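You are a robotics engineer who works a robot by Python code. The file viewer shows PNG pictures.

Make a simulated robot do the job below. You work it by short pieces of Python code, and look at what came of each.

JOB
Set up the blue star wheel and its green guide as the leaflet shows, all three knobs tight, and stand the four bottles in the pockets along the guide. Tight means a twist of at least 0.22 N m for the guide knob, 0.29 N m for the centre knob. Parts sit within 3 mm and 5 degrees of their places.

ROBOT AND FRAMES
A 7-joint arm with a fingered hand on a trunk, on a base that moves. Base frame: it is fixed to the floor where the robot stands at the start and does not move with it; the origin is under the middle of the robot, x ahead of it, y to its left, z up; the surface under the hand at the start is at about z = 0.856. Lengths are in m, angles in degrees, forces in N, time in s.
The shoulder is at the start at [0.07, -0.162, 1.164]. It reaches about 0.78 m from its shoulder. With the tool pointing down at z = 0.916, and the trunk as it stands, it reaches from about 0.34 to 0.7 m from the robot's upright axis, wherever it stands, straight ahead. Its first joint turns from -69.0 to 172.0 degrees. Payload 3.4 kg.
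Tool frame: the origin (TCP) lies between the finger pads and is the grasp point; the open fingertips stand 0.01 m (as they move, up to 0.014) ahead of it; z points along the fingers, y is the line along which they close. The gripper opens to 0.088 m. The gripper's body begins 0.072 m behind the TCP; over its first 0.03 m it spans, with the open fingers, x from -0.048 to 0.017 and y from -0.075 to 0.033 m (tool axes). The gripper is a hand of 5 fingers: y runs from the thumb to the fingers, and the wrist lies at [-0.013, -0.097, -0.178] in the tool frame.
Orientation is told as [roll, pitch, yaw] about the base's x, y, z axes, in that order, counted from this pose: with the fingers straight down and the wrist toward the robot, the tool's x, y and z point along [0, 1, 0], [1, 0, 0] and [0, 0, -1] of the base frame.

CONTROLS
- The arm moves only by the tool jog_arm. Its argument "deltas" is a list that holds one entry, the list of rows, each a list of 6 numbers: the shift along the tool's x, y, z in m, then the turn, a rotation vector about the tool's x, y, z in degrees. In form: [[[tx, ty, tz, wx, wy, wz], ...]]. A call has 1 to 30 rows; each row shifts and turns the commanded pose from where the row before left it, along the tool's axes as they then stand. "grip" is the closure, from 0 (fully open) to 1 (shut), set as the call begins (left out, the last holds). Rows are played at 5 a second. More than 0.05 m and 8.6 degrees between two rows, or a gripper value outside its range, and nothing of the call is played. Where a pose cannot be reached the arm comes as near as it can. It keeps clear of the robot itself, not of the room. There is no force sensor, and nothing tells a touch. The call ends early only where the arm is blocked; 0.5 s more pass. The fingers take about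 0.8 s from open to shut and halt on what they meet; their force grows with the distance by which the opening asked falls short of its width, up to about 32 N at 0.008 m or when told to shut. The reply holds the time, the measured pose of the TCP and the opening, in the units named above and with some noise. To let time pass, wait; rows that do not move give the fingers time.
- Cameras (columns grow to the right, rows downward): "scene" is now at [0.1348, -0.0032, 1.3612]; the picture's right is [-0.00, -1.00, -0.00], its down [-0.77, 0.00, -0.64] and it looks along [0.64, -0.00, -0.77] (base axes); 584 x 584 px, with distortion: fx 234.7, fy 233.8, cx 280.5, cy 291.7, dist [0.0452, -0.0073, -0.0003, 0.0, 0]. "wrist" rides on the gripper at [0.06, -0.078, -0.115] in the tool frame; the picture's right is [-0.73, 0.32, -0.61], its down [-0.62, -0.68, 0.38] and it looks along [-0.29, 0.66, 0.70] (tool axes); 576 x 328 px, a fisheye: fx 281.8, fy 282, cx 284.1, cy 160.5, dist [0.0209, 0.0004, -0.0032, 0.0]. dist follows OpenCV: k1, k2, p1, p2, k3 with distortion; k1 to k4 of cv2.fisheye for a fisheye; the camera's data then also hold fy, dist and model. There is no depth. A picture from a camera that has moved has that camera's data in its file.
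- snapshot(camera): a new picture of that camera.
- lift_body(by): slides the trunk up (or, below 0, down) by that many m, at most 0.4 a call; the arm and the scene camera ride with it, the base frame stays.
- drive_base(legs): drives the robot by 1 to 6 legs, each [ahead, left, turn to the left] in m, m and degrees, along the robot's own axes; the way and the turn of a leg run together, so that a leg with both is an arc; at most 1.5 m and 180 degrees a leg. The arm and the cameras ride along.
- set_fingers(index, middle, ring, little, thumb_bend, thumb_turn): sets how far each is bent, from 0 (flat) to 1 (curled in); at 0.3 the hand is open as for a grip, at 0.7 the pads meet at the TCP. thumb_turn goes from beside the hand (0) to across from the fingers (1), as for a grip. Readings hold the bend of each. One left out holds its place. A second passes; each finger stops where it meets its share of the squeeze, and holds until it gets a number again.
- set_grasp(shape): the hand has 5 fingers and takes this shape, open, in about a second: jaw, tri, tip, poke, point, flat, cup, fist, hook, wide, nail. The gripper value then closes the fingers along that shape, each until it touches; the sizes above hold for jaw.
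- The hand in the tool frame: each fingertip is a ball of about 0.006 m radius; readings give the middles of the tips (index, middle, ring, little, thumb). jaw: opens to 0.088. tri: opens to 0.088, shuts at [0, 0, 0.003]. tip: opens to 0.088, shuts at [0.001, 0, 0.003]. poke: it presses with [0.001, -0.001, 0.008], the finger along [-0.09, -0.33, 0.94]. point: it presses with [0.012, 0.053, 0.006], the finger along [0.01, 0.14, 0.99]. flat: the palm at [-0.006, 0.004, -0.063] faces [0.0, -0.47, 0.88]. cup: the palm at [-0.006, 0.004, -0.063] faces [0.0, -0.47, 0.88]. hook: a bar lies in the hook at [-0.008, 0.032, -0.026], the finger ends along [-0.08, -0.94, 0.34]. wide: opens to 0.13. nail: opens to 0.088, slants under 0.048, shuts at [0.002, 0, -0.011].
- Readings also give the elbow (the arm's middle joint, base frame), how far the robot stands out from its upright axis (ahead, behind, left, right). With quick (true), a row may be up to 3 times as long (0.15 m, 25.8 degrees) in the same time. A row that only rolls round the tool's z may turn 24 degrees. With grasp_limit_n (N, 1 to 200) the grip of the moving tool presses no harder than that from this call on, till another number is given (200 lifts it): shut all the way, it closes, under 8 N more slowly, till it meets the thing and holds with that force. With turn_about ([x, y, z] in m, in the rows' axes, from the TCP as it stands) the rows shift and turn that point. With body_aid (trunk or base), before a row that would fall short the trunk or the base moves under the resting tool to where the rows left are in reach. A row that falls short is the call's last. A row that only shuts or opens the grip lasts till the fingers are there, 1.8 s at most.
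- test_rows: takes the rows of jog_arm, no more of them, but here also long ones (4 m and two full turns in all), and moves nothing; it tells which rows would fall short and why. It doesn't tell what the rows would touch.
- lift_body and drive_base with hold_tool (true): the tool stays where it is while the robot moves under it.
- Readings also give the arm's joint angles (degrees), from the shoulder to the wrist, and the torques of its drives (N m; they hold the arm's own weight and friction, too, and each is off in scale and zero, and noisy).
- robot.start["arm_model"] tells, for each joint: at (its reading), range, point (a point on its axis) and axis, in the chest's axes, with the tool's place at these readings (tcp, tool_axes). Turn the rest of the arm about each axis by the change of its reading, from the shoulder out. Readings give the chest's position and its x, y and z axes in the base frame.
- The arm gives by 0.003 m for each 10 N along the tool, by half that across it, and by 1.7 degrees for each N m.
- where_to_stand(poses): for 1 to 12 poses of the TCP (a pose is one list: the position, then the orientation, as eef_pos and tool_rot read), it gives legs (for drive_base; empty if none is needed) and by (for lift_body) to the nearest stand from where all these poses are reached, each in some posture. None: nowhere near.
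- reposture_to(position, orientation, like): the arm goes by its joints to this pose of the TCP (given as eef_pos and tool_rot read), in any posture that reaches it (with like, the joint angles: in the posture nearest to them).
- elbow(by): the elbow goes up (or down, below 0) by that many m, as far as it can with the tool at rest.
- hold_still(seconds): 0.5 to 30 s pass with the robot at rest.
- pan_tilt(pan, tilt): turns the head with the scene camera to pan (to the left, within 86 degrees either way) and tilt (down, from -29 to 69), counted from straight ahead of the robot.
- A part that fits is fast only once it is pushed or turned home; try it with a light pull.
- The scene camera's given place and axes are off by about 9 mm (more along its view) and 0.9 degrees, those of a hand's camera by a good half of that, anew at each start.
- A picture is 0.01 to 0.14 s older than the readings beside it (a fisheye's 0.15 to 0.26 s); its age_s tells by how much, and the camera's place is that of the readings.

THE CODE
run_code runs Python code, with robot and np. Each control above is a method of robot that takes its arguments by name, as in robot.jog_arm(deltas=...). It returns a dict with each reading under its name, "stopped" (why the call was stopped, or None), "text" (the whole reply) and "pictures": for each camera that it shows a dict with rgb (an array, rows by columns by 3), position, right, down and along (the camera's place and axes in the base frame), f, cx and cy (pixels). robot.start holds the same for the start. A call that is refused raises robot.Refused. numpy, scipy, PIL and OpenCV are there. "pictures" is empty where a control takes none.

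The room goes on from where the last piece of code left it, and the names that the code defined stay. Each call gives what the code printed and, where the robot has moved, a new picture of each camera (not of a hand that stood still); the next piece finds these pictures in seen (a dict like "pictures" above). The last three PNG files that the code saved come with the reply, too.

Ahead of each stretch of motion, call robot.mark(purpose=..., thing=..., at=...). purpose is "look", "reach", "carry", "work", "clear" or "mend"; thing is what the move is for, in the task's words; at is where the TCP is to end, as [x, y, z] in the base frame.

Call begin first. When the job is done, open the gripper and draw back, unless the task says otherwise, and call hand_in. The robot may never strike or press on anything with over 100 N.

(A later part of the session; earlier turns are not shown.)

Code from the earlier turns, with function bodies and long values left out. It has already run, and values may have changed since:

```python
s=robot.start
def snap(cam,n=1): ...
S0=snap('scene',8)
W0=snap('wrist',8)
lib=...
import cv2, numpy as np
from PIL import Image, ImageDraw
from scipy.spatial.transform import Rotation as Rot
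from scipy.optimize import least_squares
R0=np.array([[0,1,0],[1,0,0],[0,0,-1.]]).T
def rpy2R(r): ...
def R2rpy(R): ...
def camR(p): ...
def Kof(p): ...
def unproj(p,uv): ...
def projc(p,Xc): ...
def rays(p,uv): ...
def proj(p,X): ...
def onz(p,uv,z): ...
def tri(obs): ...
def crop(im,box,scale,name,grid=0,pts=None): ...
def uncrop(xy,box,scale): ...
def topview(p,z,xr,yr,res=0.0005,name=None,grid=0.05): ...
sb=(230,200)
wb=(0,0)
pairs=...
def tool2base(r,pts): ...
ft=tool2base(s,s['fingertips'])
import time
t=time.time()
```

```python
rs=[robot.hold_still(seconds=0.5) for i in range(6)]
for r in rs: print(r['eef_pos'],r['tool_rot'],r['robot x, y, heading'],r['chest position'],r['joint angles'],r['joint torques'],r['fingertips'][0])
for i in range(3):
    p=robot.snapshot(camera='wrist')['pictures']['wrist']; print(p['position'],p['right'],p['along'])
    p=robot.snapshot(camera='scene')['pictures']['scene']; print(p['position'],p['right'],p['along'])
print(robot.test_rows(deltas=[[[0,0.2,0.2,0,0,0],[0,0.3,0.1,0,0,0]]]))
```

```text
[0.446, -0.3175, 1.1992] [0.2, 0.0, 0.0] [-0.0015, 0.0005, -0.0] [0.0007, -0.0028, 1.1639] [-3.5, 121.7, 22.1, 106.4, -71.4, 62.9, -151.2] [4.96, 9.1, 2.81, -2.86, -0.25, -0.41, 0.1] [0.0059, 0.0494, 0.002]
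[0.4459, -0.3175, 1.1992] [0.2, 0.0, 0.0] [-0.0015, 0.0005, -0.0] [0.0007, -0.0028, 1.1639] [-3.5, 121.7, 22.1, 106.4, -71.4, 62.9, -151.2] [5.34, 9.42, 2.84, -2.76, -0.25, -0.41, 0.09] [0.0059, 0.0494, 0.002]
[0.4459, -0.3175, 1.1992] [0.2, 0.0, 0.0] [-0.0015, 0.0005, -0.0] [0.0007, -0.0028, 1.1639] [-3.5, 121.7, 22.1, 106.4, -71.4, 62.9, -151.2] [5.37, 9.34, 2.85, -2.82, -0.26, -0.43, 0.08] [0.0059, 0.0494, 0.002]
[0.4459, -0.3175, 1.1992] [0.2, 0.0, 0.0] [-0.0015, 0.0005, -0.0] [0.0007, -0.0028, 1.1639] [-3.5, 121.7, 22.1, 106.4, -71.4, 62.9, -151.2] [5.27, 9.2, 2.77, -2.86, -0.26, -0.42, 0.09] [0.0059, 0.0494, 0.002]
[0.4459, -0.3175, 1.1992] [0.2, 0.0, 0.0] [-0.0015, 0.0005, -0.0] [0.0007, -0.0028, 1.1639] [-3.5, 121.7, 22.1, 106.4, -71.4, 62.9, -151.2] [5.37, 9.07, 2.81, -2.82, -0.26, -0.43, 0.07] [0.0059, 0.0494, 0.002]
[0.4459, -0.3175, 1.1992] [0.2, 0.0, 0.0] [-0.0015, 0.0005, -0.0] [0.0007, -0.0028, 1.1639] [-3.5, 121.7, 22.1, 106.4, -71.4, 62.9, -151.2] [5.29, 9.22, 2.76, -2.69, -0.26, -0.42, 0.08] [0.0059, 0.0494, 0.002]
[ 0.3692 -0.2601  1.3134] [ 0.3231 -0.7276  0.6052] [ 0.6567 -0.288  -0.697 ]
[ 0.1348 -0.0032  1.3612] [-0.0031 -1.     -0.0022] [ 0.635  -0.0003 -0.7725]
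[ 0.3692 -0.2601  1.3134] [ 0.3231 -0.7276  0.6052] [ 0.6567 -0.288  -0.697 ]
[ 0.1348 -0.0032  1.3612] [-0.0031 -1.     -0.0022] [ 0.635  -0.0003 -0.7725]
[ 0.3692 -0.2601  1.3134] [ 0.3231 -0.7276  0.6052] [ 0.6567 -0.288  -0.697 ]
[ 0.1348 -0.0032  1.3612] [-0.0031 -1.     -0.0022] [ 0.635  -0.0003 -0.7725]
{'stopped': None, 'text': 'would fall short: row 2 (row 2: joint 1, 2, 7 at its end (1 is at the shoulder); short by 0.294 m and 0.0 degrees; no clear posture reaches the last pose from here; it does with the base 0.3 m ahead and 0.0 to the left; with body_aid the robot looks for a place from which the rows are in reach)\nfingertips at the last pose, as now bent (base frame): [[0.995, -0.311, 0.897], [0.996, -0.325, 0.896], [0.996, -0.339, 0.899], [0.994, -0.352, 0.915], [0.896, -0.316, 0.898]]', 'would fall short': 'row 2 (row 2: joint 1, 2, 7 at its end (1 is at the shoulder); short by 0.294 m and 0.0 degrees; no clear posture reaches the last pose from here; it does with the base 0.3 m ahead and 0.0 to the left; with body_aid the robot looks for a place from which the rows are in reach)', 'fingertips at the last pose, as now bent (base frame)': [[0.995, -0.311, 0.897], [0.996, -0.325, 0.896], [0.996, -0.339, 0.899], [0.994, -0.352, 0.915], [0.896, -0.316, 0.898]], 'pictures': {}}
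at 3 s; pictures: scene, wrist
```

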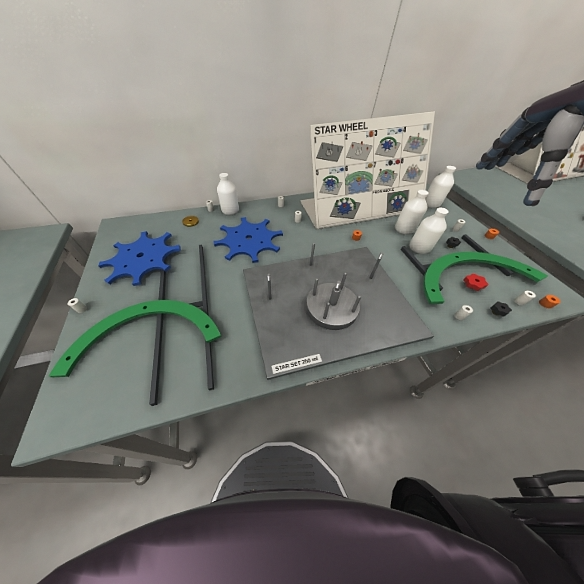

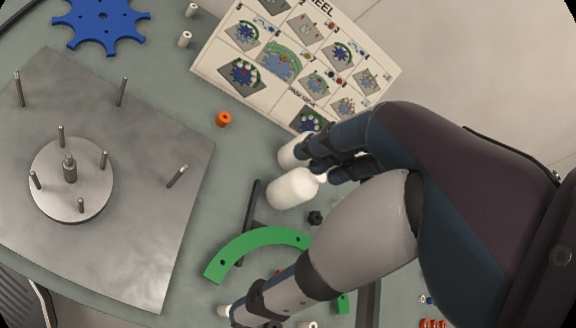

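```python
lib2=r'''
AM=robot.start['arm_model']
Q0=np.array(AM['at']); QR=np.array(AM['range']); AP=np.array(AM['point']); AA=np.array(AM['axis']); AA=AA/np.linalg.norm(AA,axis=1)[:,None]
TCP0=np.array(AM['tcp']); _u,_s,_v=np.linalg.svd(np.array(AM['tool_axes']).T); TR0=_u@_v
def rod(a,t):
    K=np.array([[0,-a[2],a[1]],[a[2],0,-a[0]],[-a[1],a[0],0]]); return np.eye(3)+np.sin(t)*K+(1-np.cos(t))*K@K
def Rz(d): return rod([0,0,1],np.radians(d))
def fk(q):
    R=np.eye(3); t=np.zeros(3); P=[];A=[]
    for i in range(7):
        P.append(R@AP[i]+t); A.append(R@AA[i])
        Ri=rod(AA[i],np.radians(q[i]-Q0[i])); t=t+R@(AP[i]-Ri@AP[i]); R=R@Ri
    return R@TCP0+t,R@TR0,np.array(P),np.array(A)
def ik(p,R,q0,it=60,wl=0.3):
    q=np.array(q0,float); mid=QR.mean(1); half=(QR[:,1]-QR[:,0])/2
    for k in range(it):
        x,Rc,P,A=fk(q)
        e=np.r_[p-x,0.3*Rot.from_matrix(R@Rc.T).as_rotvec()]
        J=np.vstack([np.cross(A,x-P).T,0.3*A.T])
        Ji=J.T@np.linalg.inv(J@J.T+1e-4*np.eye(6))
        n=(q-mid)/half; g=-wl*n**7
        dq=Ji@e+((np.eye(7)-Ji@J)@g if k<it-8 else 0)
        m=np.abs(dq).max()
        if m>0.25: dq*=0.25/m
        q=np.clip(q+np.degrees(dq),QR[:,0],QR[:,1])
    x,Rc,P,A=fk(q)
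    return q,np.linalg.norm(p-x)+0.3*np.linalg.norm(Rot.from_matrix(R@Rc.T).as_rotvec()),P
def ikw(pos,rpy,stand,q0=None):
    Rb=Rz(stand[2]); c=np.array([stand[0],stand[1],stand[3]])
    q,e,P=ik(Rb.T@(np.array(pos)-c),Rb.T@rpy2R(rpy),Q0 if q0 is None else q0)
    return q,e,min((q-QR[:,0]).min(),(QR[:,1]-q).min()),P@Rb.T+c
TU=np.array([np.cos(np.radians(14.1)),np.sin(np.radians(14.1))]); TV=np.array([-TU[1],TU[0]]); TO=np.array([0.1743,0.4481])
def uv_t(xy): d=np.array(xy[:2])-TO; return np.array([d@TU,d@TV])
def xy_t(u,v): return TO+u*TU+v*TV
'''
open('lib2.py','w').write(lib2); exec(lib2)
T={'o1':(0.79,-0.26,0.875),'o2':(0.787,-0.70,0.875),'o3':(0.51,-0.685,0.875),'pL':(0.515,0.025,0.90),'pM':(0.645,-0.097,0.90),'pR':(0.587,-0.264,0.90),'hub':(0.48,-0.137,0.96)}
for stand in [(0.15,-0.27,14,1.164),(0.15,-0.27,0,1.164)]:
  print(stand,uv_t(stand))
  for k,p in T.items():
    out=[]
    for yaw in range(-90,151,15):
        q,e,m,P=ikw(p,(0,0,yaw),stand)
        out.append('%d:%s'%(yaw,'%d'%m if e<0.002 else '-'))
    print(k,' '.join(out))
```

```text
(0.15, -0.27, 14, 1.164) [-0.1985 -0.6905]
o1 -90:- -75:- -60:- -45:- -30:- -15:- 0:- 15:- 30:- 45:- 60:- 75:- 90:- 105:- 120:- 135:- 150:-
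o2 -90:- -75:- -60:- -45:- -30:- -15:- 0:- 15:- 30:- 45:- 60:- 75:- 90:- 105:- 120:- 135:- 150:-
o3 -90:20 -75:16 -60:15 -45:13 -30:17 -15:21 0:26 15:- 30:- 45:- 60:- 75:- 90:- 105:- 120:- 135:- 150:-
pL -90:- -75:- -60:- -45:- -30:- -15:- 0:- 15:- 30:- 45:- 60:- 75:- 90:- 105:- 120:- 135:- 150:-
pM -90:- -75:- -60:- -45:- -30:- -15:- 0:- 15:- 30:- 45:- 60:- 75:- 90:- 105:- 120:- 135:- 150:-
pR -90:- -75:- -60:- -45:- -30:- -15:- 0:- 15:- 30:0 45:0 60:1 75:5 90:- 105:- 120:- 135:- 150:-
hub -90:- -75:- -60:- -45:- -30:- -15:- 0:- 15:- 30:- 45:- 60:- 75:- 90:- 105:- 120:- 135:- 150:-
(0.15, -0.27, 0, 1.164) [-0.1985 -0.6905]
o1 -90:- -75:- -60:- -45:- -30:- -15:- 0:- 15:- 30:- 45:- 60:- 75:- 90:- 105:- 120:- 135:- 150:-
o2 -90:- -75:- -60:- -45:- -30:- -15:- 0:- 15:- 30:- 45:- 60:- 75:- 90:- 105:- 120:- 135:- 150:-
o3 -90:17 -75:19 -60:2 -45:17 -30:16 -15:22 0:27 15:- 30:- 45:- 60:- 75:- 90:- 105:- 120:- 135:- 150:-
pL -90:- -75:- -60:- -45:- -30:- -15:- 0:- 15:- 30:- 45:- 60:- 75:- 90:- 105:- 120:- 135:- 150:-
pM -90:- -75:- -60:- -45:- -30:- -15:- 0:- 15:- 30:- 45:- 60:- 75:- 90:- 105:- 120:- 135:- 150:-
pR -90:- -75:- -60:- -45:- -30:- -15:- 0:- 15:- 30:- 45:- 60:- 75:- 90:- 105:- 120:- 135:- 150:-
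hub -90:- -75:- -60:- -45:- -30:- -15:- 0:- 15:- 30:- 45:- 60:- 75:- 90:- 105:- 120:- 135:- 150:-
at 3 s; pictures: none, as the robot has not moved
```

```python
lib2+=r'''
def ikls(p,R,q0,w=0.0,qref=None):
    qref=np.array(q0) if qref is None else qref
    def f(q):
        x,Rc,P,A=fk(q); return np.r_[x-p,0.3*Rot.from_matrix(Rc@R.T).as_rotvec(),1e-6*(q-qref)]
    def jac(q):
        x,Rc,P,A=fk(q); return np.vstack([np.vstack([np.cross(A,x-P).T,0.3*A.T])*np.pi/180,1e-6*np.eye(7)])
    r=least_squares(f,np.clip(q0,QR[:,0]+w+.01,QR[:,1]-w-.01),jac,bounds=(QR[:,0]+w,QR[:,1]-w),max_nfev=60)
    return r.x,np.linalg.norm(r.fun[:6]),fk(r.x)[2]
'''
exec(lib2)
rng=np.random.default_rng(0)
def multi(pos,rpy,stand,n=10,w=3):
    Rb=Rz(stand[2]); c=np.array([stand[0],stand[1],stand[3]]); out=[]
    for i in range(n):
        q0=Q0 if i==0 else rng.uniform(QR[:,0],QR[:,1])
        q,e,P=ikls(Rb.T@(np.array(pos)-c),Rb.T@rpy2R(rpy),q0,w)
        if e<0.001: out.append((q,P@Rb.T+c))
    return out
stand=(0.15,-0.27,14,1.164)
for k in ('o1','pL','hub'):
    for yaw in (0,30,60):
        o=multi(T[k],(0,0,yaw),stand)
        print(k,yaw)
        for q,P in o[:5]: print('   ',q.round(0),P[3].round(2))
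```

```text
o1 0
    [ 105.   21. -143.   81.   64.  -39.   97.] [ 0.56 -0.43  1.22]
    [  79.   34.  -95.   81. -134.   64. -105.] [ 0.55 -0.49  1.11]
    [  82.   33.  -99.   81. -132.   62. -103.] [ 0.55 -0.48  1.12]
    [  85.   33. -104.   81. -130.   60. -101.] [ 0.56 -0.48  1.13]
o1 30
    [ 55.  32. -50.  79.  46. -65.  19.] [ 0.52 -0.49  1.02]
    [ 60.  35. -61.  79.  51. -60.  23.] [ 0.53 -0.5   1.04]
    [  93.   35. -119.   79.   70.  -32.   45.] [ 0.55 -0.5   1.17]
    [105. -20. 144.  79. 113.  39.  83.] [ 0.52 -0.25  1.22]
    [ 48.  27. -36.  79.  39. -71.  11.] [ 0.51 -0.47  0.99]
o1 60
    [  96.   31. -130.   65.  -41.   27.  139.] [ 0.56 -0.48  1.17]
    [100. -12. 141.  65.  99.  57.  71.] [ 0.54 -0.29  1.2 ]
pL 0
pL 30
    [  88.   -7. -105.   97.   48.  -78.   98.] [ 0.53 -0.27  1.14]
    [  91.   -8. -108.   96. -130.   75.  -80.] [ 0.53 -0.27  1.16]
    [  93.   -9. -110.   96. -128.   73.  -78.] [ 0.53 -0.26  1.17]
    [  92.   -8. -109.   97.   51.  -74.  101.] [ 0.53 -0.26  1.16]
    [ 106.  -15. -122.   97.   60.  -60.  112.] [ 0.51 -0.24  1.23]
pL 60
    [  87.    1. -104.   99.   50.  -58.   67.] [ 0.55 -0.31  1.14]
    [ 120.  -20. -140.   99.   45.  -22.  115.] [ 0.48 -0.23  1.29]
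    [ 116.  -16. -136.   99.   50.  -26.  105.] [ 0.49 -0.24  1.27]
    [ 107.   -9. -126.   99. -126.   37.  -91.] [ 0.52 -0.27  1.24]
    [ 62.   1. -77.  99.  37. -78.  44.] [ 0.52 -0.32  1.02]
hub 0
    [ 121.   -3. -119.  132.   73.  -78.  149.] [ 0.51 -0.3   1.31]
    [ 133.  -11. -127.  132. -105.   63.  -26.] [ 0.46 -0.27  1.36]
    [ 121.   -3. -119.  132.   73.  -78.  149.] [ 0.51 -0.3   1.31]
    [ 121.   -3. -119.  132.   73.  -78.  149.] [ 0.51 -0.3   1.31]
hub 30
    [ 109.   13. -114.  139.   53.  -78.  119.] [ 0.55 -0.38  1.26]
    [ 109.   13. -114.  139.   53.  -78.  119.] [ 0.55 -0.38  1.26]
    [ 109.   13. -114.  139.   53.  -78.  119.] [ 0.55 -0.38  1.26]
    [ 109.   13. -114.  139.   53.  -78.  119.] [ 0.55 -0.38  1.26]
hub 60
    [ 132.    7. -139.  138.   28.  -35.  121.] [ 0.5  -0.37  1.35]
    [ 112.   23. -119.  138. -134.   53.  -91.] [ 0.55 -0.43  1.26]
    [  91.   29.  -98.  138. -130.   70. -108.] [ 0.56 -0.46  1.17]
    [ 80.  29. -87. 138.  50. -78.  65.] [ 0.56 -0.46  1.12]
at 3 s; pictures: none, as the robot has not moved
```

```python
QC=np.array([80,35,-95,90,50,-55,50.])
def reach(pos,rpy,stand,w=8,q0=None):
    Rb=Rz(stand[2]); c=np.array([stand[0],stand[1],stand[3]])
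    q,e,P=ikls(Rb.T@(np.array(pos)-c),Rb.T@rpy2R(rpy),QC if q0 is None else q0,w)
    return (e<0.001),q,P@Rb.T+c
def yawrange(pos,stand,rp=(0,0),w=8):
    ok=[y for y in range(-90,181,15) if reach(pos,R2rpy(Rz(y)@rpy2R((rp[0],rp[1],0))),stand,w)[0]]
    return (ok[0],ok[-1],len(ok)) if ok else None
T.update({'gR':(0.675,-0.535,0.875),'w1':(0.475,-0.455,0.885),'w2':(0.52,-0.625,0.885),'w3':(0.835,-0.61,0.885),'wh1':(0.72,0.07,0.865)})
t=time.time()
for stand in [(0.15,-0.27,14,1.164),(0.15,-0.27,14,1.26),(0.13,-0.17,14,1.22),(0.14,-0.22,0,1.22)]:
    print(stand,uv_t(stand))
    print({k:yawrange(p,stand) for k,p in T.items()})
print(time.time()-t)
```

```text
(0.15, -0.27, 14, 1.164) [-0.1985 -0.6905]
{'o1': (-45, 90, 10), 'o2': (-90, 15, 8), 'o3': (-90, 105, 14), 'pL': (30, 150, 9), 'pM': (-30, 135, 12), 'pR': (0, 165, 12), 'hub': (-30, 180, 12), 'gR': (-45, 105, 11), 'w1': (75, 150, 6), 'w2': (-90, 150, 15), 'w3': (-75, 15, 7), 'wh1': None}
(0.15, -0.27, 14, 1.26) [-0.1985 -0.6905]
{'o1': (-60, 75, 10), 'o2': (-75, 0, 6), 'o3': (-90, 105, 13), 'pL': (30, 150, 9), 'pM': (-30, 135, 12), 'pR': (0, 180, 13), 'hub': (0, 180, 13), 'gR': (-75, 105, 13), 'w1': (45, 180, 10), 'w2': (-60, 135, 14), 'w3': (-60, 0, 5), 'wh1': None}
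(0.13, -0.17, 14, 1.22) [-0.1935 -0.5887]
{'o1': (-60, 75, 10), 'o2': None, 'o3': (-90, 30, 9), 'pL': (0, 165, 12), 'pM': (-45, 135, 13), 'pR': (0, 165, 12), 'hub': (90, 180, 7), 'gR': (-90, 75, 12), 'w1': (15, 135, 9), 'w2': (-90, 75, 12), 'w3': None, 'wh1': (0, 60, 5)}
(0.14, -0.22, 0, 1.22) [-0.196  -0.6396]
{'o1': (-45, 60, 8), 'o2': None, 'o3': (-75, 75, 11), 'pL': (30, 120, 7), 'pM': (-15, 120, 10), 'pR': (-45, 150, 14), 'hub': (0, 180, 13), 'gR': (-90, 75, 12), 'w1': (30, 180, 11), 'w2': (-60, 105, 12), 'w3': None, 'wh1': None}
34.00351929664612
at 3 s; pictures: none, as the robot has not moved
```

```python
lib3=r'''
import pickle
VIEWS=[]; LAST={}
def keep(r,show=True):
    global LAST
    LAST={k:v for k,v in r.items() if k!='pictures'}
    if show: print('t',r.get('time_s'),'pos',r['eef_pos'],'rot',r['tool_rot'],'w',r['grip_width'],'q',r['joint angles'],'stop',r['stopped'])
    return r
def shot(cam,n=3,tag=''):
    ims=[]
    for i in range(n):
        p=robot.snapshot(camera=cam)['pictures'][cam]; ims.append(p['rgb'].astype(np.float32))
    p=dict(p); p['rgb']=np.clip(np.mean(ims,0)+.5,0,255).astype(np.uint8); p['r']=dict(LAST); p['cam']=cam; p['tag']=tag; p['id']=len(VIEWS)
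    VIEWS.append(p); pickle.dump(p,open('view%03d.pkl'%p['id'],'wb'))
    return p
def both(tag=''):
    global W,S
    W=shot('wrist',3,tag); S=shot('scene',3,tag); print('views W',W['id'],'S',S['id'])
def cur(): return np.array(LAST['eef_pos']),rpy2R(LAST['tool_rot'])
def leg_to(x,y,h):
    x0,y0,h0=LAST['robot x, y, heading']; th=np.radians(h-h0)
    d=(Rz(-h0)@np.array([x-x0,y-y0,0]))[:2]
    if abs(th)>1e-3:
        V=np.array([[np.sin(th),-(1-np.cos(th))],[1-np.cos(th),np.sin(th)]])/th; d=np.linalg.solve(V,d)
    return [float(d[0]),float(d[1]),float(h-h0)]
'''
open('lib3.py','w').write(lib3); exec(lib3)
keep(rs[-1]); both('start')
robot.mark(purpose='reach',thing='orange spacer',at=[0.66,-0.47,1.2])
leg=leg_to(0.15,-0.27,14); print(leg)
r=keep(robot.drive_base(legs=[leg])); print(r['text']); both('A')
```

```text
t 3.1 pos [0.4459, -0.3175, 1.1992] rot [0.2, 0.0, 0.0] w 0.0878 q [-3.5, 121.7, 22.1, 106.4, -71.4, 62.9, -151.2] stop None
views W 0 S 1
[0.11769766367045058, -0.2876620250468293, 14.0]
t 5.1 pos [0.6604, -0.4749, 1.1984] rot [0.2, 0.2, 13.5] w 0.0878 q [-3.5, 122.1, 22.3, 106.5, -71.2, 62.9, -150.9] stop None
time_s: 5.1
eef_pos: [0.6604, -0.4749, 1.1984]
tool_rot: [0.2, 0.2, 13.5]
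grip_width: 0.0878
shape: jaw
bend: [0.3, 0.3, 0.3, 0.3, 0.3, 0.97]
fingertips: [[0.0059, 0.0494, 0.002], [-0.009, 0.0505, 0.0035], [-0.0232, 0.0498, 0.0001], [-0.0358, 0.0476, -0.0165], [-0.0005, -0.0499, 0.0012]]
joint angles: [-3.5, 122.1, 22.3, 106.5, -71.2, 62.9, -150.9]
joint torques: [5.17, 9.97, 2.97, -2.47, -0.18, -0.42, 0.12]
elbow: [0.3499, -0.6492, 1.3352]
trunk travel left (down, up): [-0.65, 0.29]
robot x, y, heading: [0.1478, -0.2663, 13.3]
stands out: [0.512, 0.261, 0.261, 0.499]
chest position: [0.1546, -0.2729, 1.1623]
chest axes: [[0.9727, 0.232, -0.002], [-0.232, 0.9727, 0.005], [0.0031, -0.0043, 1.0]]
head pan, tilt: [-0.2, 50.6]
views W 2 S 3
at 5 s; pictures: scene, wrist
```

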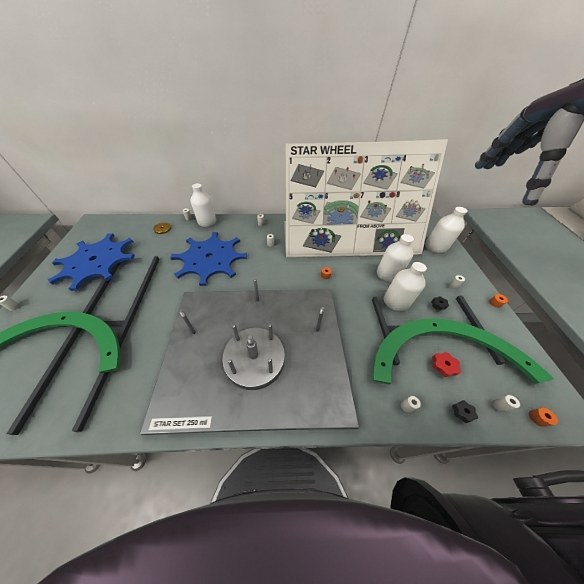

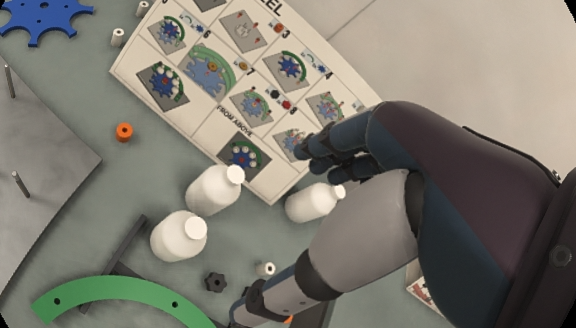

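```python
def camrel(p):
    R=rpy2R(p['r']['tool_rot']); return R.T@(p['position']-np.array(p['r']['eef_pos'])), Rot.from_matrix(R.T@camR(p)).as_rotvec(degrees=True)
for i in (0,2): print(camrel(VIEWS[i]))
crop(S['rgb'],(280,132,452,262),7,'a.png')
# upright the wrist view of the leaflet
def planeview(p,o,ex,ey,w,h,res):
    X,Y=np.meshgrid(np.arange(0,w,res),np.arange(0,h,res))
    P=o+X.ravel()[:,None]*ex+Y.ravel()[:,None]*ey
    uv=proj(p,P).astype(np.float32)
    return cv2.remap(p['rgb'],uv[:,0].reshape(X.shape),uv[:,1].reshape(X.shape),cv2.INTER_LANCZOS4)
bl=onz(W,(110,72),0.856); br=onz(W,(271,205),0.856); print(bl,br)
ex=(br-bl)/np.linalg.norm(br-bl); up=np.array([0.2*TU[0],0.2*TU[1],1]); up/=np.linalg.norm(up)
Image.fromarray(planeview(W,bl+0.33*up-0.02*ex,ex,-up,0.46,0.35,0.00035)).save('b.png')
```

```text
(array([ 0.0578, -0.0767, -0.114 ]), array([-39.3871,  45.5791, 136.0739]))
(array([ 0.0601, -0.0771, -0.1142]), array([-39.1758,  45.6933, 136.1386]))
[ 0.8196 -0.1499  0.856 ] [ 0.9182 -0.5603  0.856 ]
at 5 s; pictures: a.png, b.png
```

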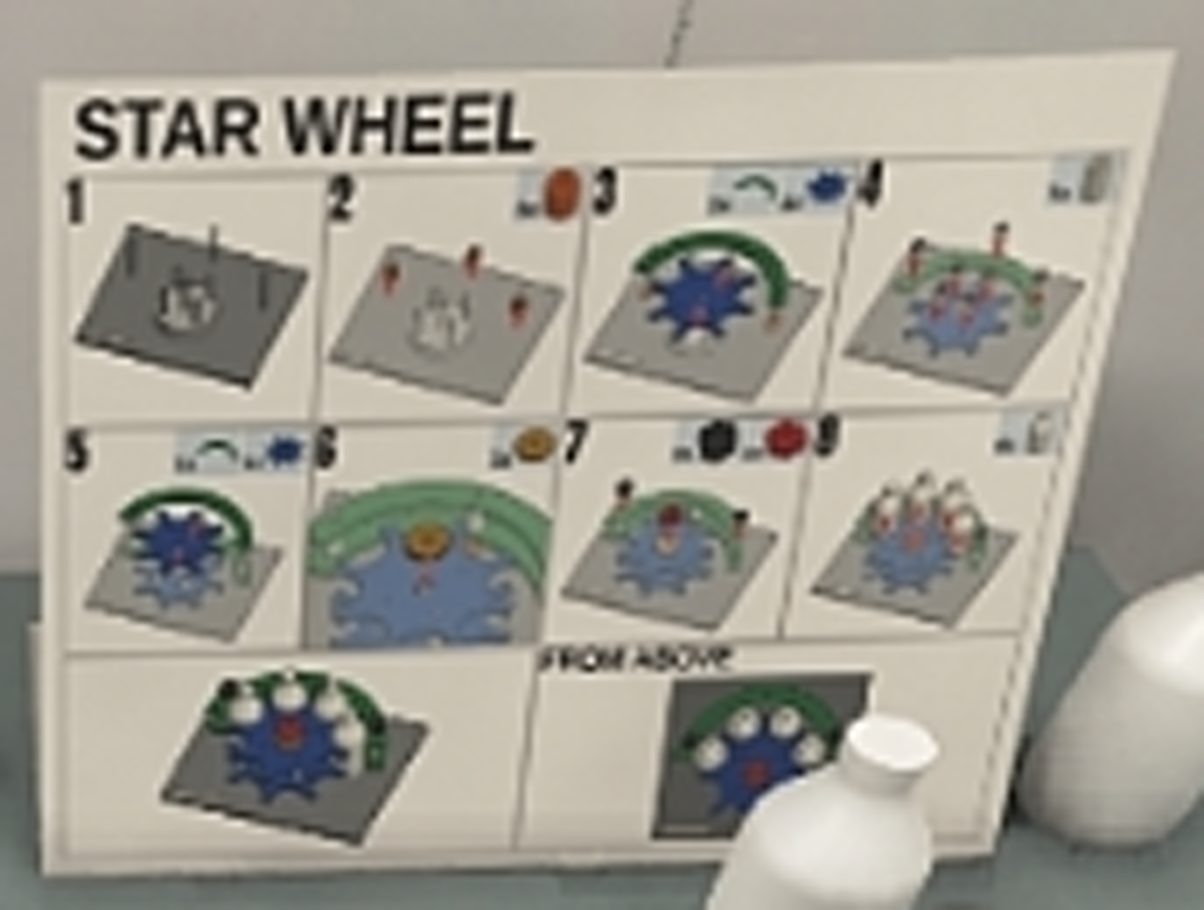

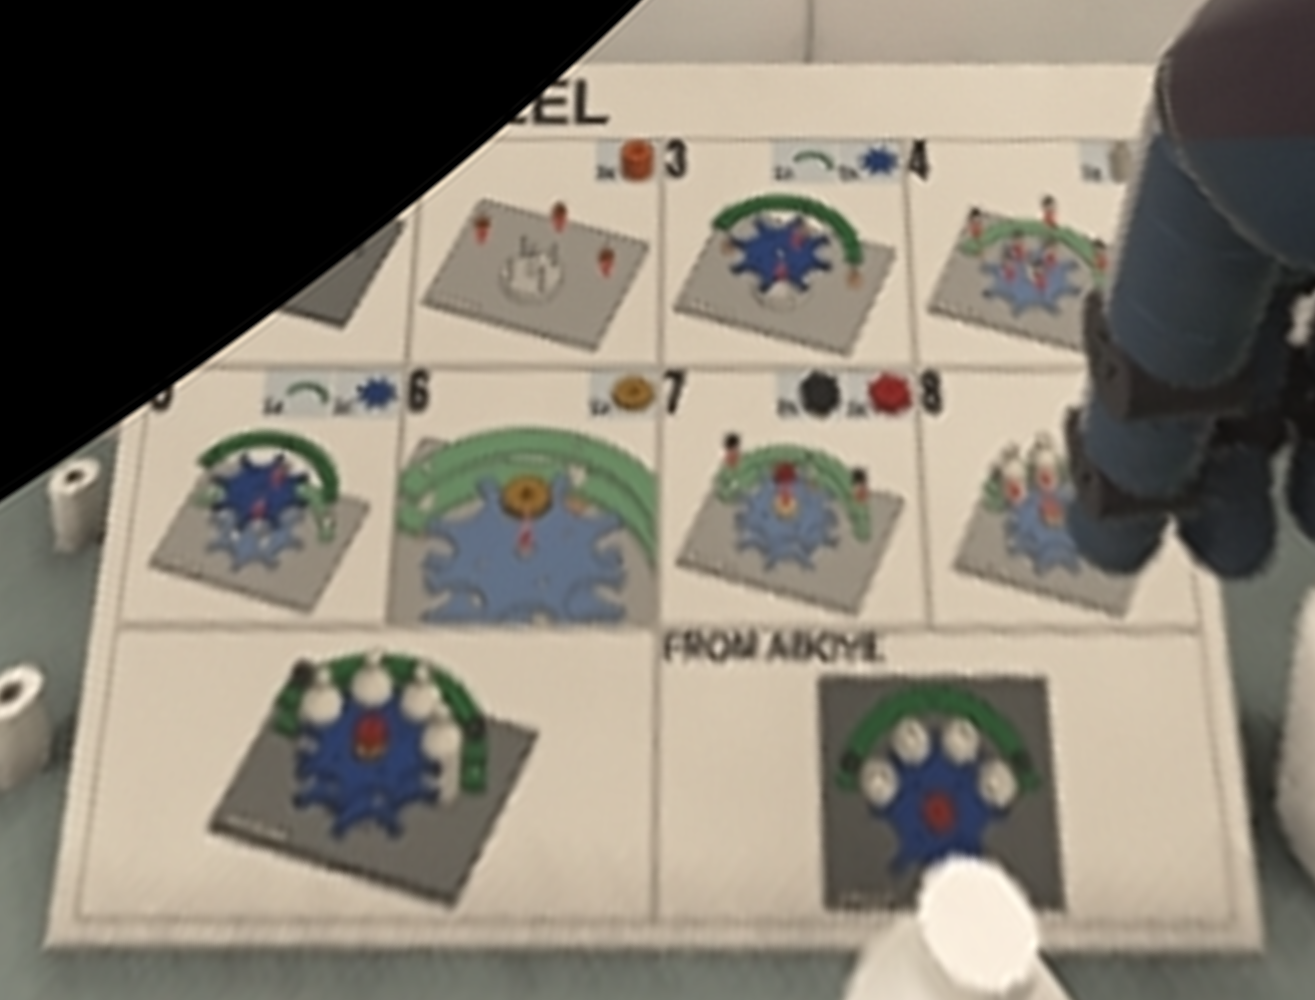

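```python
r=keep(robot.hold_still(seconds=0.5)); print(r['chest position'],r['chest axes'],r['robot x, y, heading']); both('A2')
print(camrel(W)); print(W['position'],VIEWS[2]['position'],S['position'],VIEWS[3]['position'])
def fkw(r):
    x,R,P,A=fk(np.array(r['joint angles'])); C=np.array(r['chest axes']).T
    return C@x+r['chest position'],R2rpy(C@R)
print(fkw(r),fkw(VIEWS[0]['r']),VIEWS[0]['r']['eef_pos'])
crop(S['rgb'],(130,250,380,440),5,'a.png',grid=20)
crop(S['rgb'],(360,230,584,440),5,'b.png',grid=20)
```

```text
t 5.6 pos [0.66, -0.4741, 1.1984] rot [0.2, 0.1, 13.5] w 0.0878 q [-3.4, 121.7, 22.1, 106.3, -71.3, 63.0, -151.2] stop None
[0.1523, -0.2712, 1.1628] [[0.9727, 0.232, -0.0006], [-0.232, 0.9727, 0.003], [0.0012, -0.0028, 1.0]] [0.1478, -0.2663, 13.3]
views W 4 S 5
(array([ 0.0585, -0.0792, -0.1143]), array([-39.2707,  45.6248, 136.148 ]))
[ 0.5696 -0.4361  1.313 ] [ 0.5719 -0.4348  1.3131] [ 0.2837 -0.2404  1.3612] [ 0.2862 -0.2425  1.361 ]
(array([ 0.6584, -0.4726,  1.1983]), array([ 0.1535,  0.1147, 13.3794])) (array([ 0.4465, -0.3158,  1.199 ]), array([0.0237, 0.1065, 0.0633])) [0.4459, -0.3175, 1.1992]
at 6 s; pictures: scene, wrist, a.png, b.png
```

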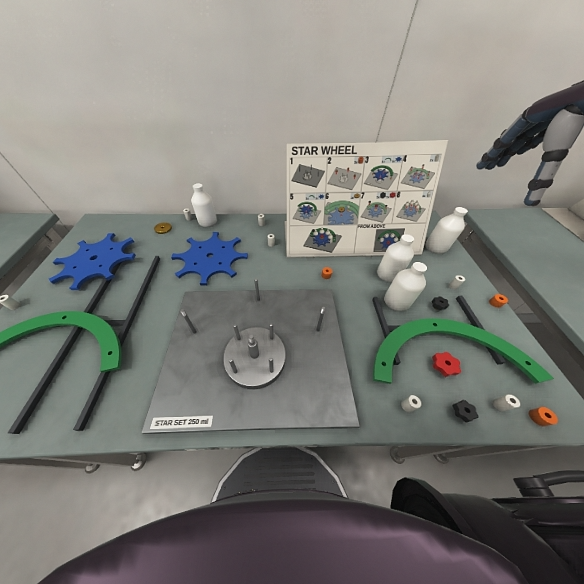

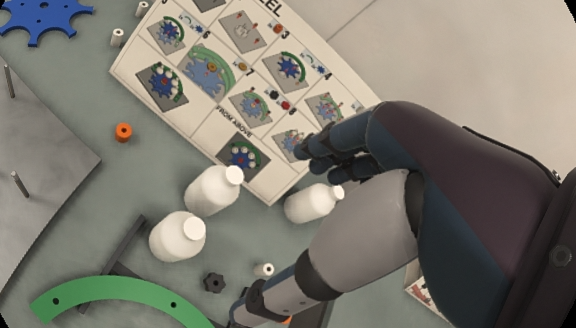

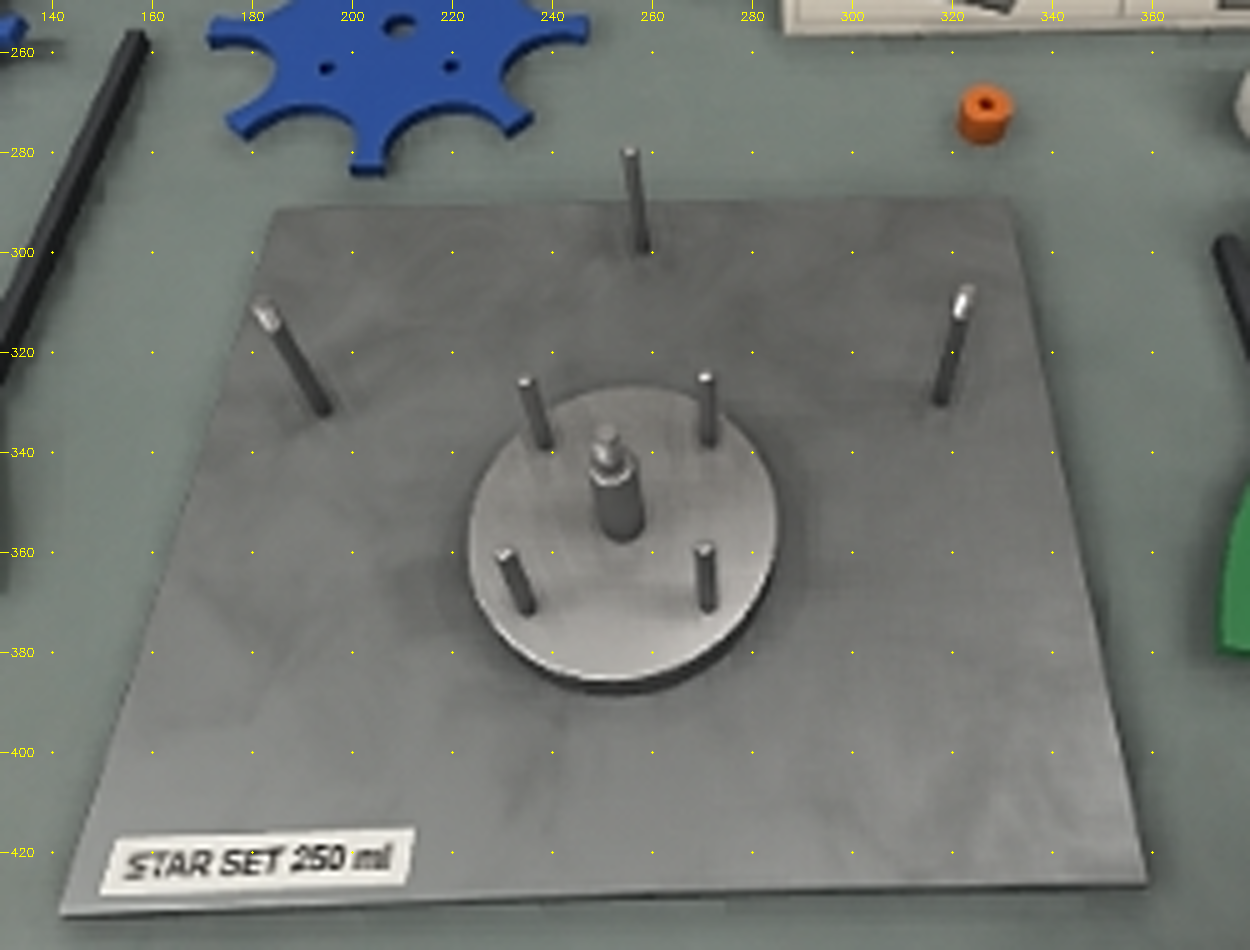

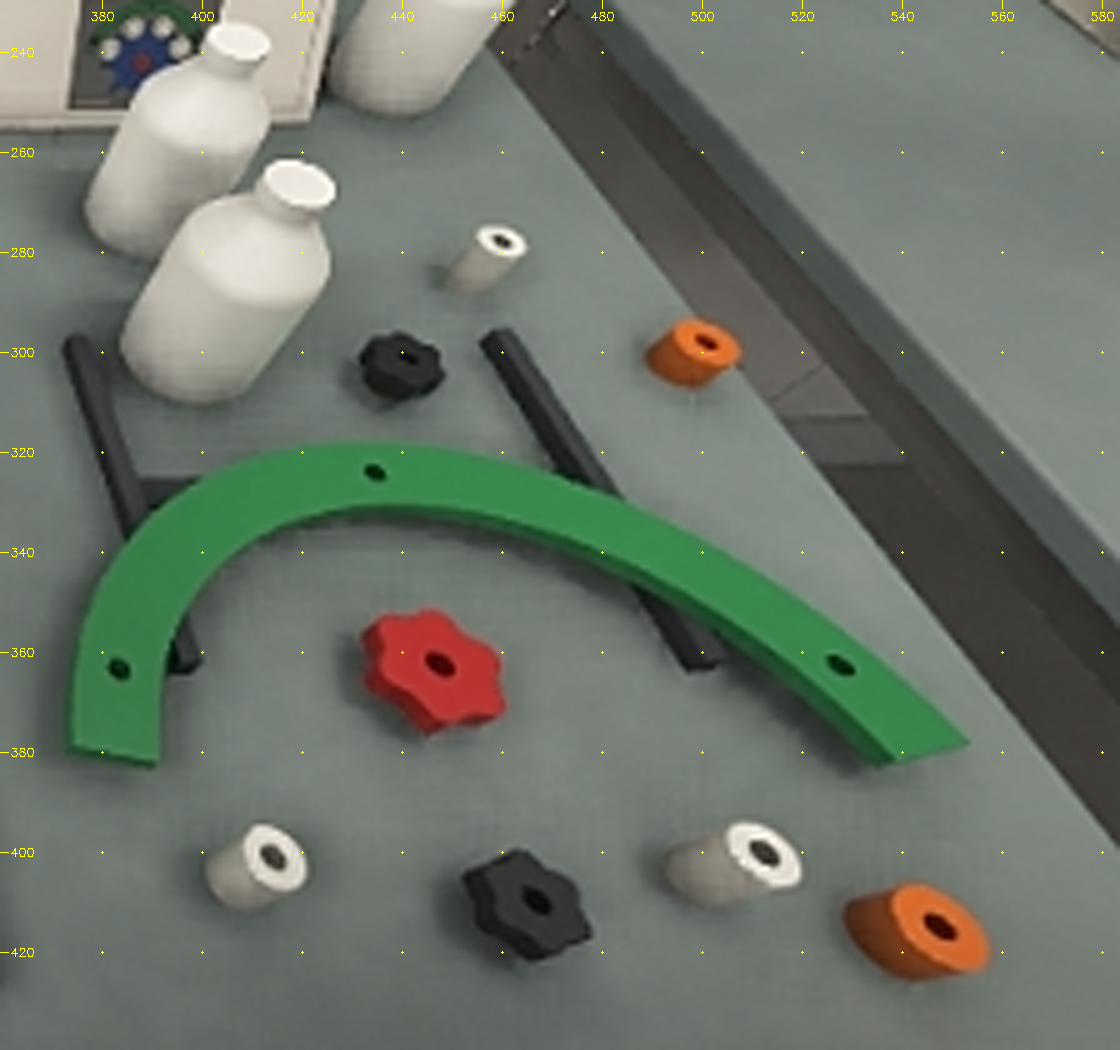

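```python
def stand_now():
    r=LAST; return (r['chest position'][0],r['chest position'][1],np.degrees(np.arctan2(r['chest axes'][0][1],r['chest axes'][0][0])),r['chest position'][2])
def jpath(q0,q1,n=11):
    st=stand_now(); Rb=Rz(st[2]); c=np.array([st[0],st[1],st[3]])
    for t in np.linspace(0,1,n):
        q=q0+(q1-q0)*t; x,R,P,A=fk(q); print(round(t,1),(Rb@x+c).round(3),'z',(Rb@R[:,2]).round(2),'el',(Rb@P[3]+c).round(2),'wr',(Rb@P[5]+c).round(2))
qn=np.array(LAST['joint angles'])
for q0 in (QC,[90,50,-100,110,50,-50,40],[70,60,-80,110,30,-60,30]):
    ok,q,P=reach((0.66,-0.29,1.10),(0,0,40),stand_now(),8,np.array(q0,float)); print(ok,q.round(0),P[3].round(2))
jpath(qn,q)
ok,q2,P=reach((0.66,-0.29,1.10),(0,0,10),stand_now(),8,qn); print(ok,q2.round(0),P[3].round(2))
print(robot.test_rows(deltas=[[[0.16,0.04,0.09,0,0,-26]]])['text'])
```

```text
True [102.  56. -81. 114.  83. -73.  35.] [ 0.5  -0.6   1.21]
True [102.  56. -82. 114.  83. -73.  35.] [ 0.5  -0.6   1.21]
True [103.  56. -82. 114.  84. -73.  35.] [ 0.5  -0.6   1.21]
0.0 [ 0.658 -0.472  1.199] z [-0. -0. -1.] el [ 0.35 -0.65  1.33] wr [ 0.57 -0.51  1.38]
0.1 [ 0.654 -0.437  1.226] z [ 0.    0.61 -0.79] el [ 0.33 -0.68  1.3 ] wr [ 0.56 -0.55  1.36]
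0.2 [ 0.662 -0.425  1.28 ] z [ 0.08  0.97 -0.24] el [ 0.32 -0.7   1.27] wr [ 0.55 -0.59  1.33]
0.3 [ 0.68  -0.446  1.332] z [0.21 0.9  0.39] el [ 0.32 -0.71  1.23] wr [ 0.55 -0.6   1.3 ]
0.4 [ 0.71  -0.484  1.354] z [0.42 0.49 0.77] el [ 0.34 -0.71  1.2 ] wr [ 0.56 -0.6   1.28]
0.5 [ 0.749 -0.511  1.336] z [0.68 0.02 0.73] el [ 0.36 -0.7   1.17] wr [ 0.58 -0.58  1.26]
0.6 [ 0.784 -0.501  1.287] z [ 0.91 -0.24  0.35] el [ 0.39 -0.69  1.15] wr [ 0.59 -0.55  1.24]
0.7 [ 0.798 -0.452  1.226] z [ 0.96 -0.22 -0.17] el [ 0.42 -0.67  1.15] wr [ 0.6  -0.51  1.24]
0.8 [ 0.779 -0.383  1.17 ] z [ 0.78 -0.06 -0.62] el [ 0.45 -0.65  1.16] wr [ 0.61 -0.46  1.25]
0.9 [ 0.729 -0.322  1.127] z [ 0.41  0.04 -0.91] el [ 0.48 -0.62  1.18] wr [ 0.61 -0.41  1.26]
1.0 [ 0.66 -0.29  1.1 ] z [ 0.  0. -1.] el [ 0.5  -0.6   1.21] wr [ 0.59 -0.36  1.28]
True [ -39.  139.   49.  119.  -97.   59. -102.] [ 0.47 -0.55  1.34]
every row is in reach
fingertips at the last pose, as now bent (base frame): [[0.694, -0.272, 1.108], [0.704, -0.282, 1.107], [0.713, -0.293, 1.11], [0.72, -0.304, 1.126], [0.621, -0.339, 1.109]]
at 6 s; pictures: scene, wrist
```

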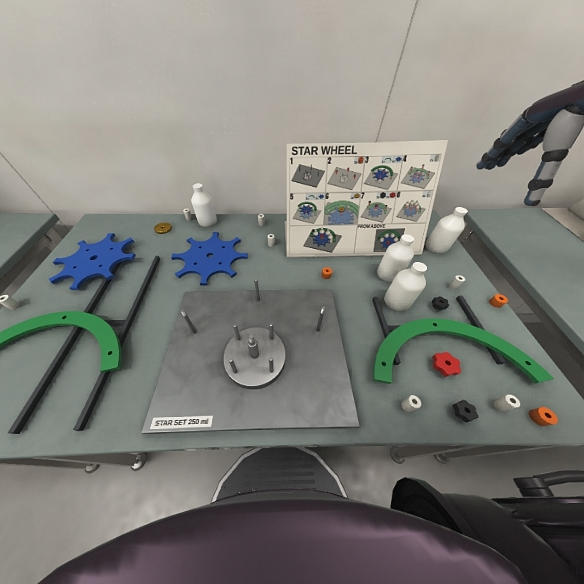

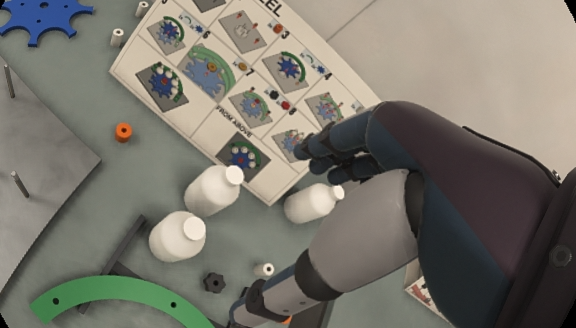

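```python
robot.mark(purpose='reach',thing='orange spacer',at=[0.66,-0.29,1.10])
r=keep(robot.reposture_to(position=[0.66,-0.29,1.10],orientation=[0,0,40],like=[float(v) for v in q.round(0)]))
r=keep(robot.set_grasp(shape='tri')); print(r['text']); both('pre_o1'); print(camrel(W))
```

```text
t 10.1 pos [0.6608, -0.2893, 1.0995] rot [0.2, 0.0, 40.0] w 0.0878 q [99.4, 55.2, -78.1, 114.4, 82.6, -74.8, 34.8] stop None
t 11.0 pos [0.6608, -0.2894, 1.0995] rot [0.2, 0.0, 40.0] w 0.0861 q [99.4, 55.2, -78.1, 114.4, 82.6, -74.8, 34.8] stop None
time_s: 11.0
eef_pos: [0.6608, -0.2894, 1.0995]
tool_rot: [0.2, 0.0, 40.0]
grip_width: 0.0861
shape: tri
bend: [0.31, 0.3, 0.93, 0.93, 0.3, 0.97]
fingertips: [[0.0067, 0.0496, 0.0022], [-0.0073, 0.0498, 0.0032], [-0.0208, -0.0056, -0.0443], [-0.0309, -0.0073, -0.048], [-0.0005, -0.0499, 0.0012]]
joint angles: [99.4, 55.2, -78.1, 114.4, 82.6, -74.8, 34.8]
joint torques: [9.65, -0.92, 3.19, -0.74, -0.32, 0.56, 0.07]
elbow: [0.5032, -0.5961, 1.2026]
trunk travel left (down, up): [-0.65, 0.29]
robot x, y, heading: [0.1478, -0.2663, 13.3]
stands out: [0.554, 0.261, 0.261, 0.469]
chest position: [0.1527, -0.2706, 1.1636]
chest axes: [[0.9727, 0.232, -0.0007], [-0.232, 0.9727, 0.0018], [0.0011, -0.0016, 1.0]]
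head pan, tilt: [-0.2, 50.6]
views W 6 S 7
(array([ 0.0574, -0.0793, -0.1152]), array([-39.3723,  45.5099, 135.9227]))
at 11 s; pictures: scene, wrist
```

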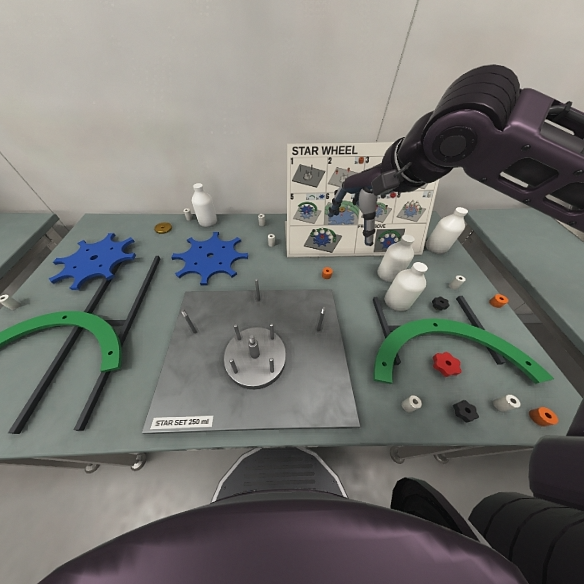

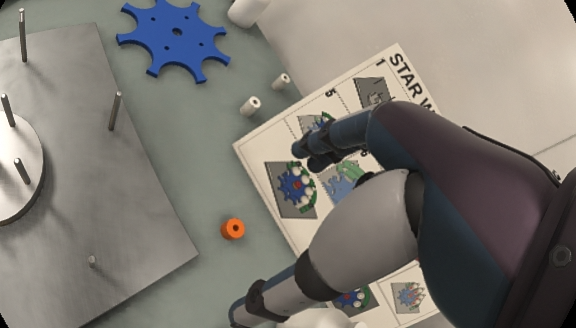

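```python
crop(VIEWS[6]['rgb'],(0,0,300,328),4,'a.png',grid=20)
crop(VIEWS[4]['rgb'],(0,0,320,328),4,'b.png',grid=20)
crop(VIEWS[5]['rgb'],(0,180,300,440),4,'c.png',grid=20)
```

```text
at 11 s; pictures: a.png, b.png, c.png
```

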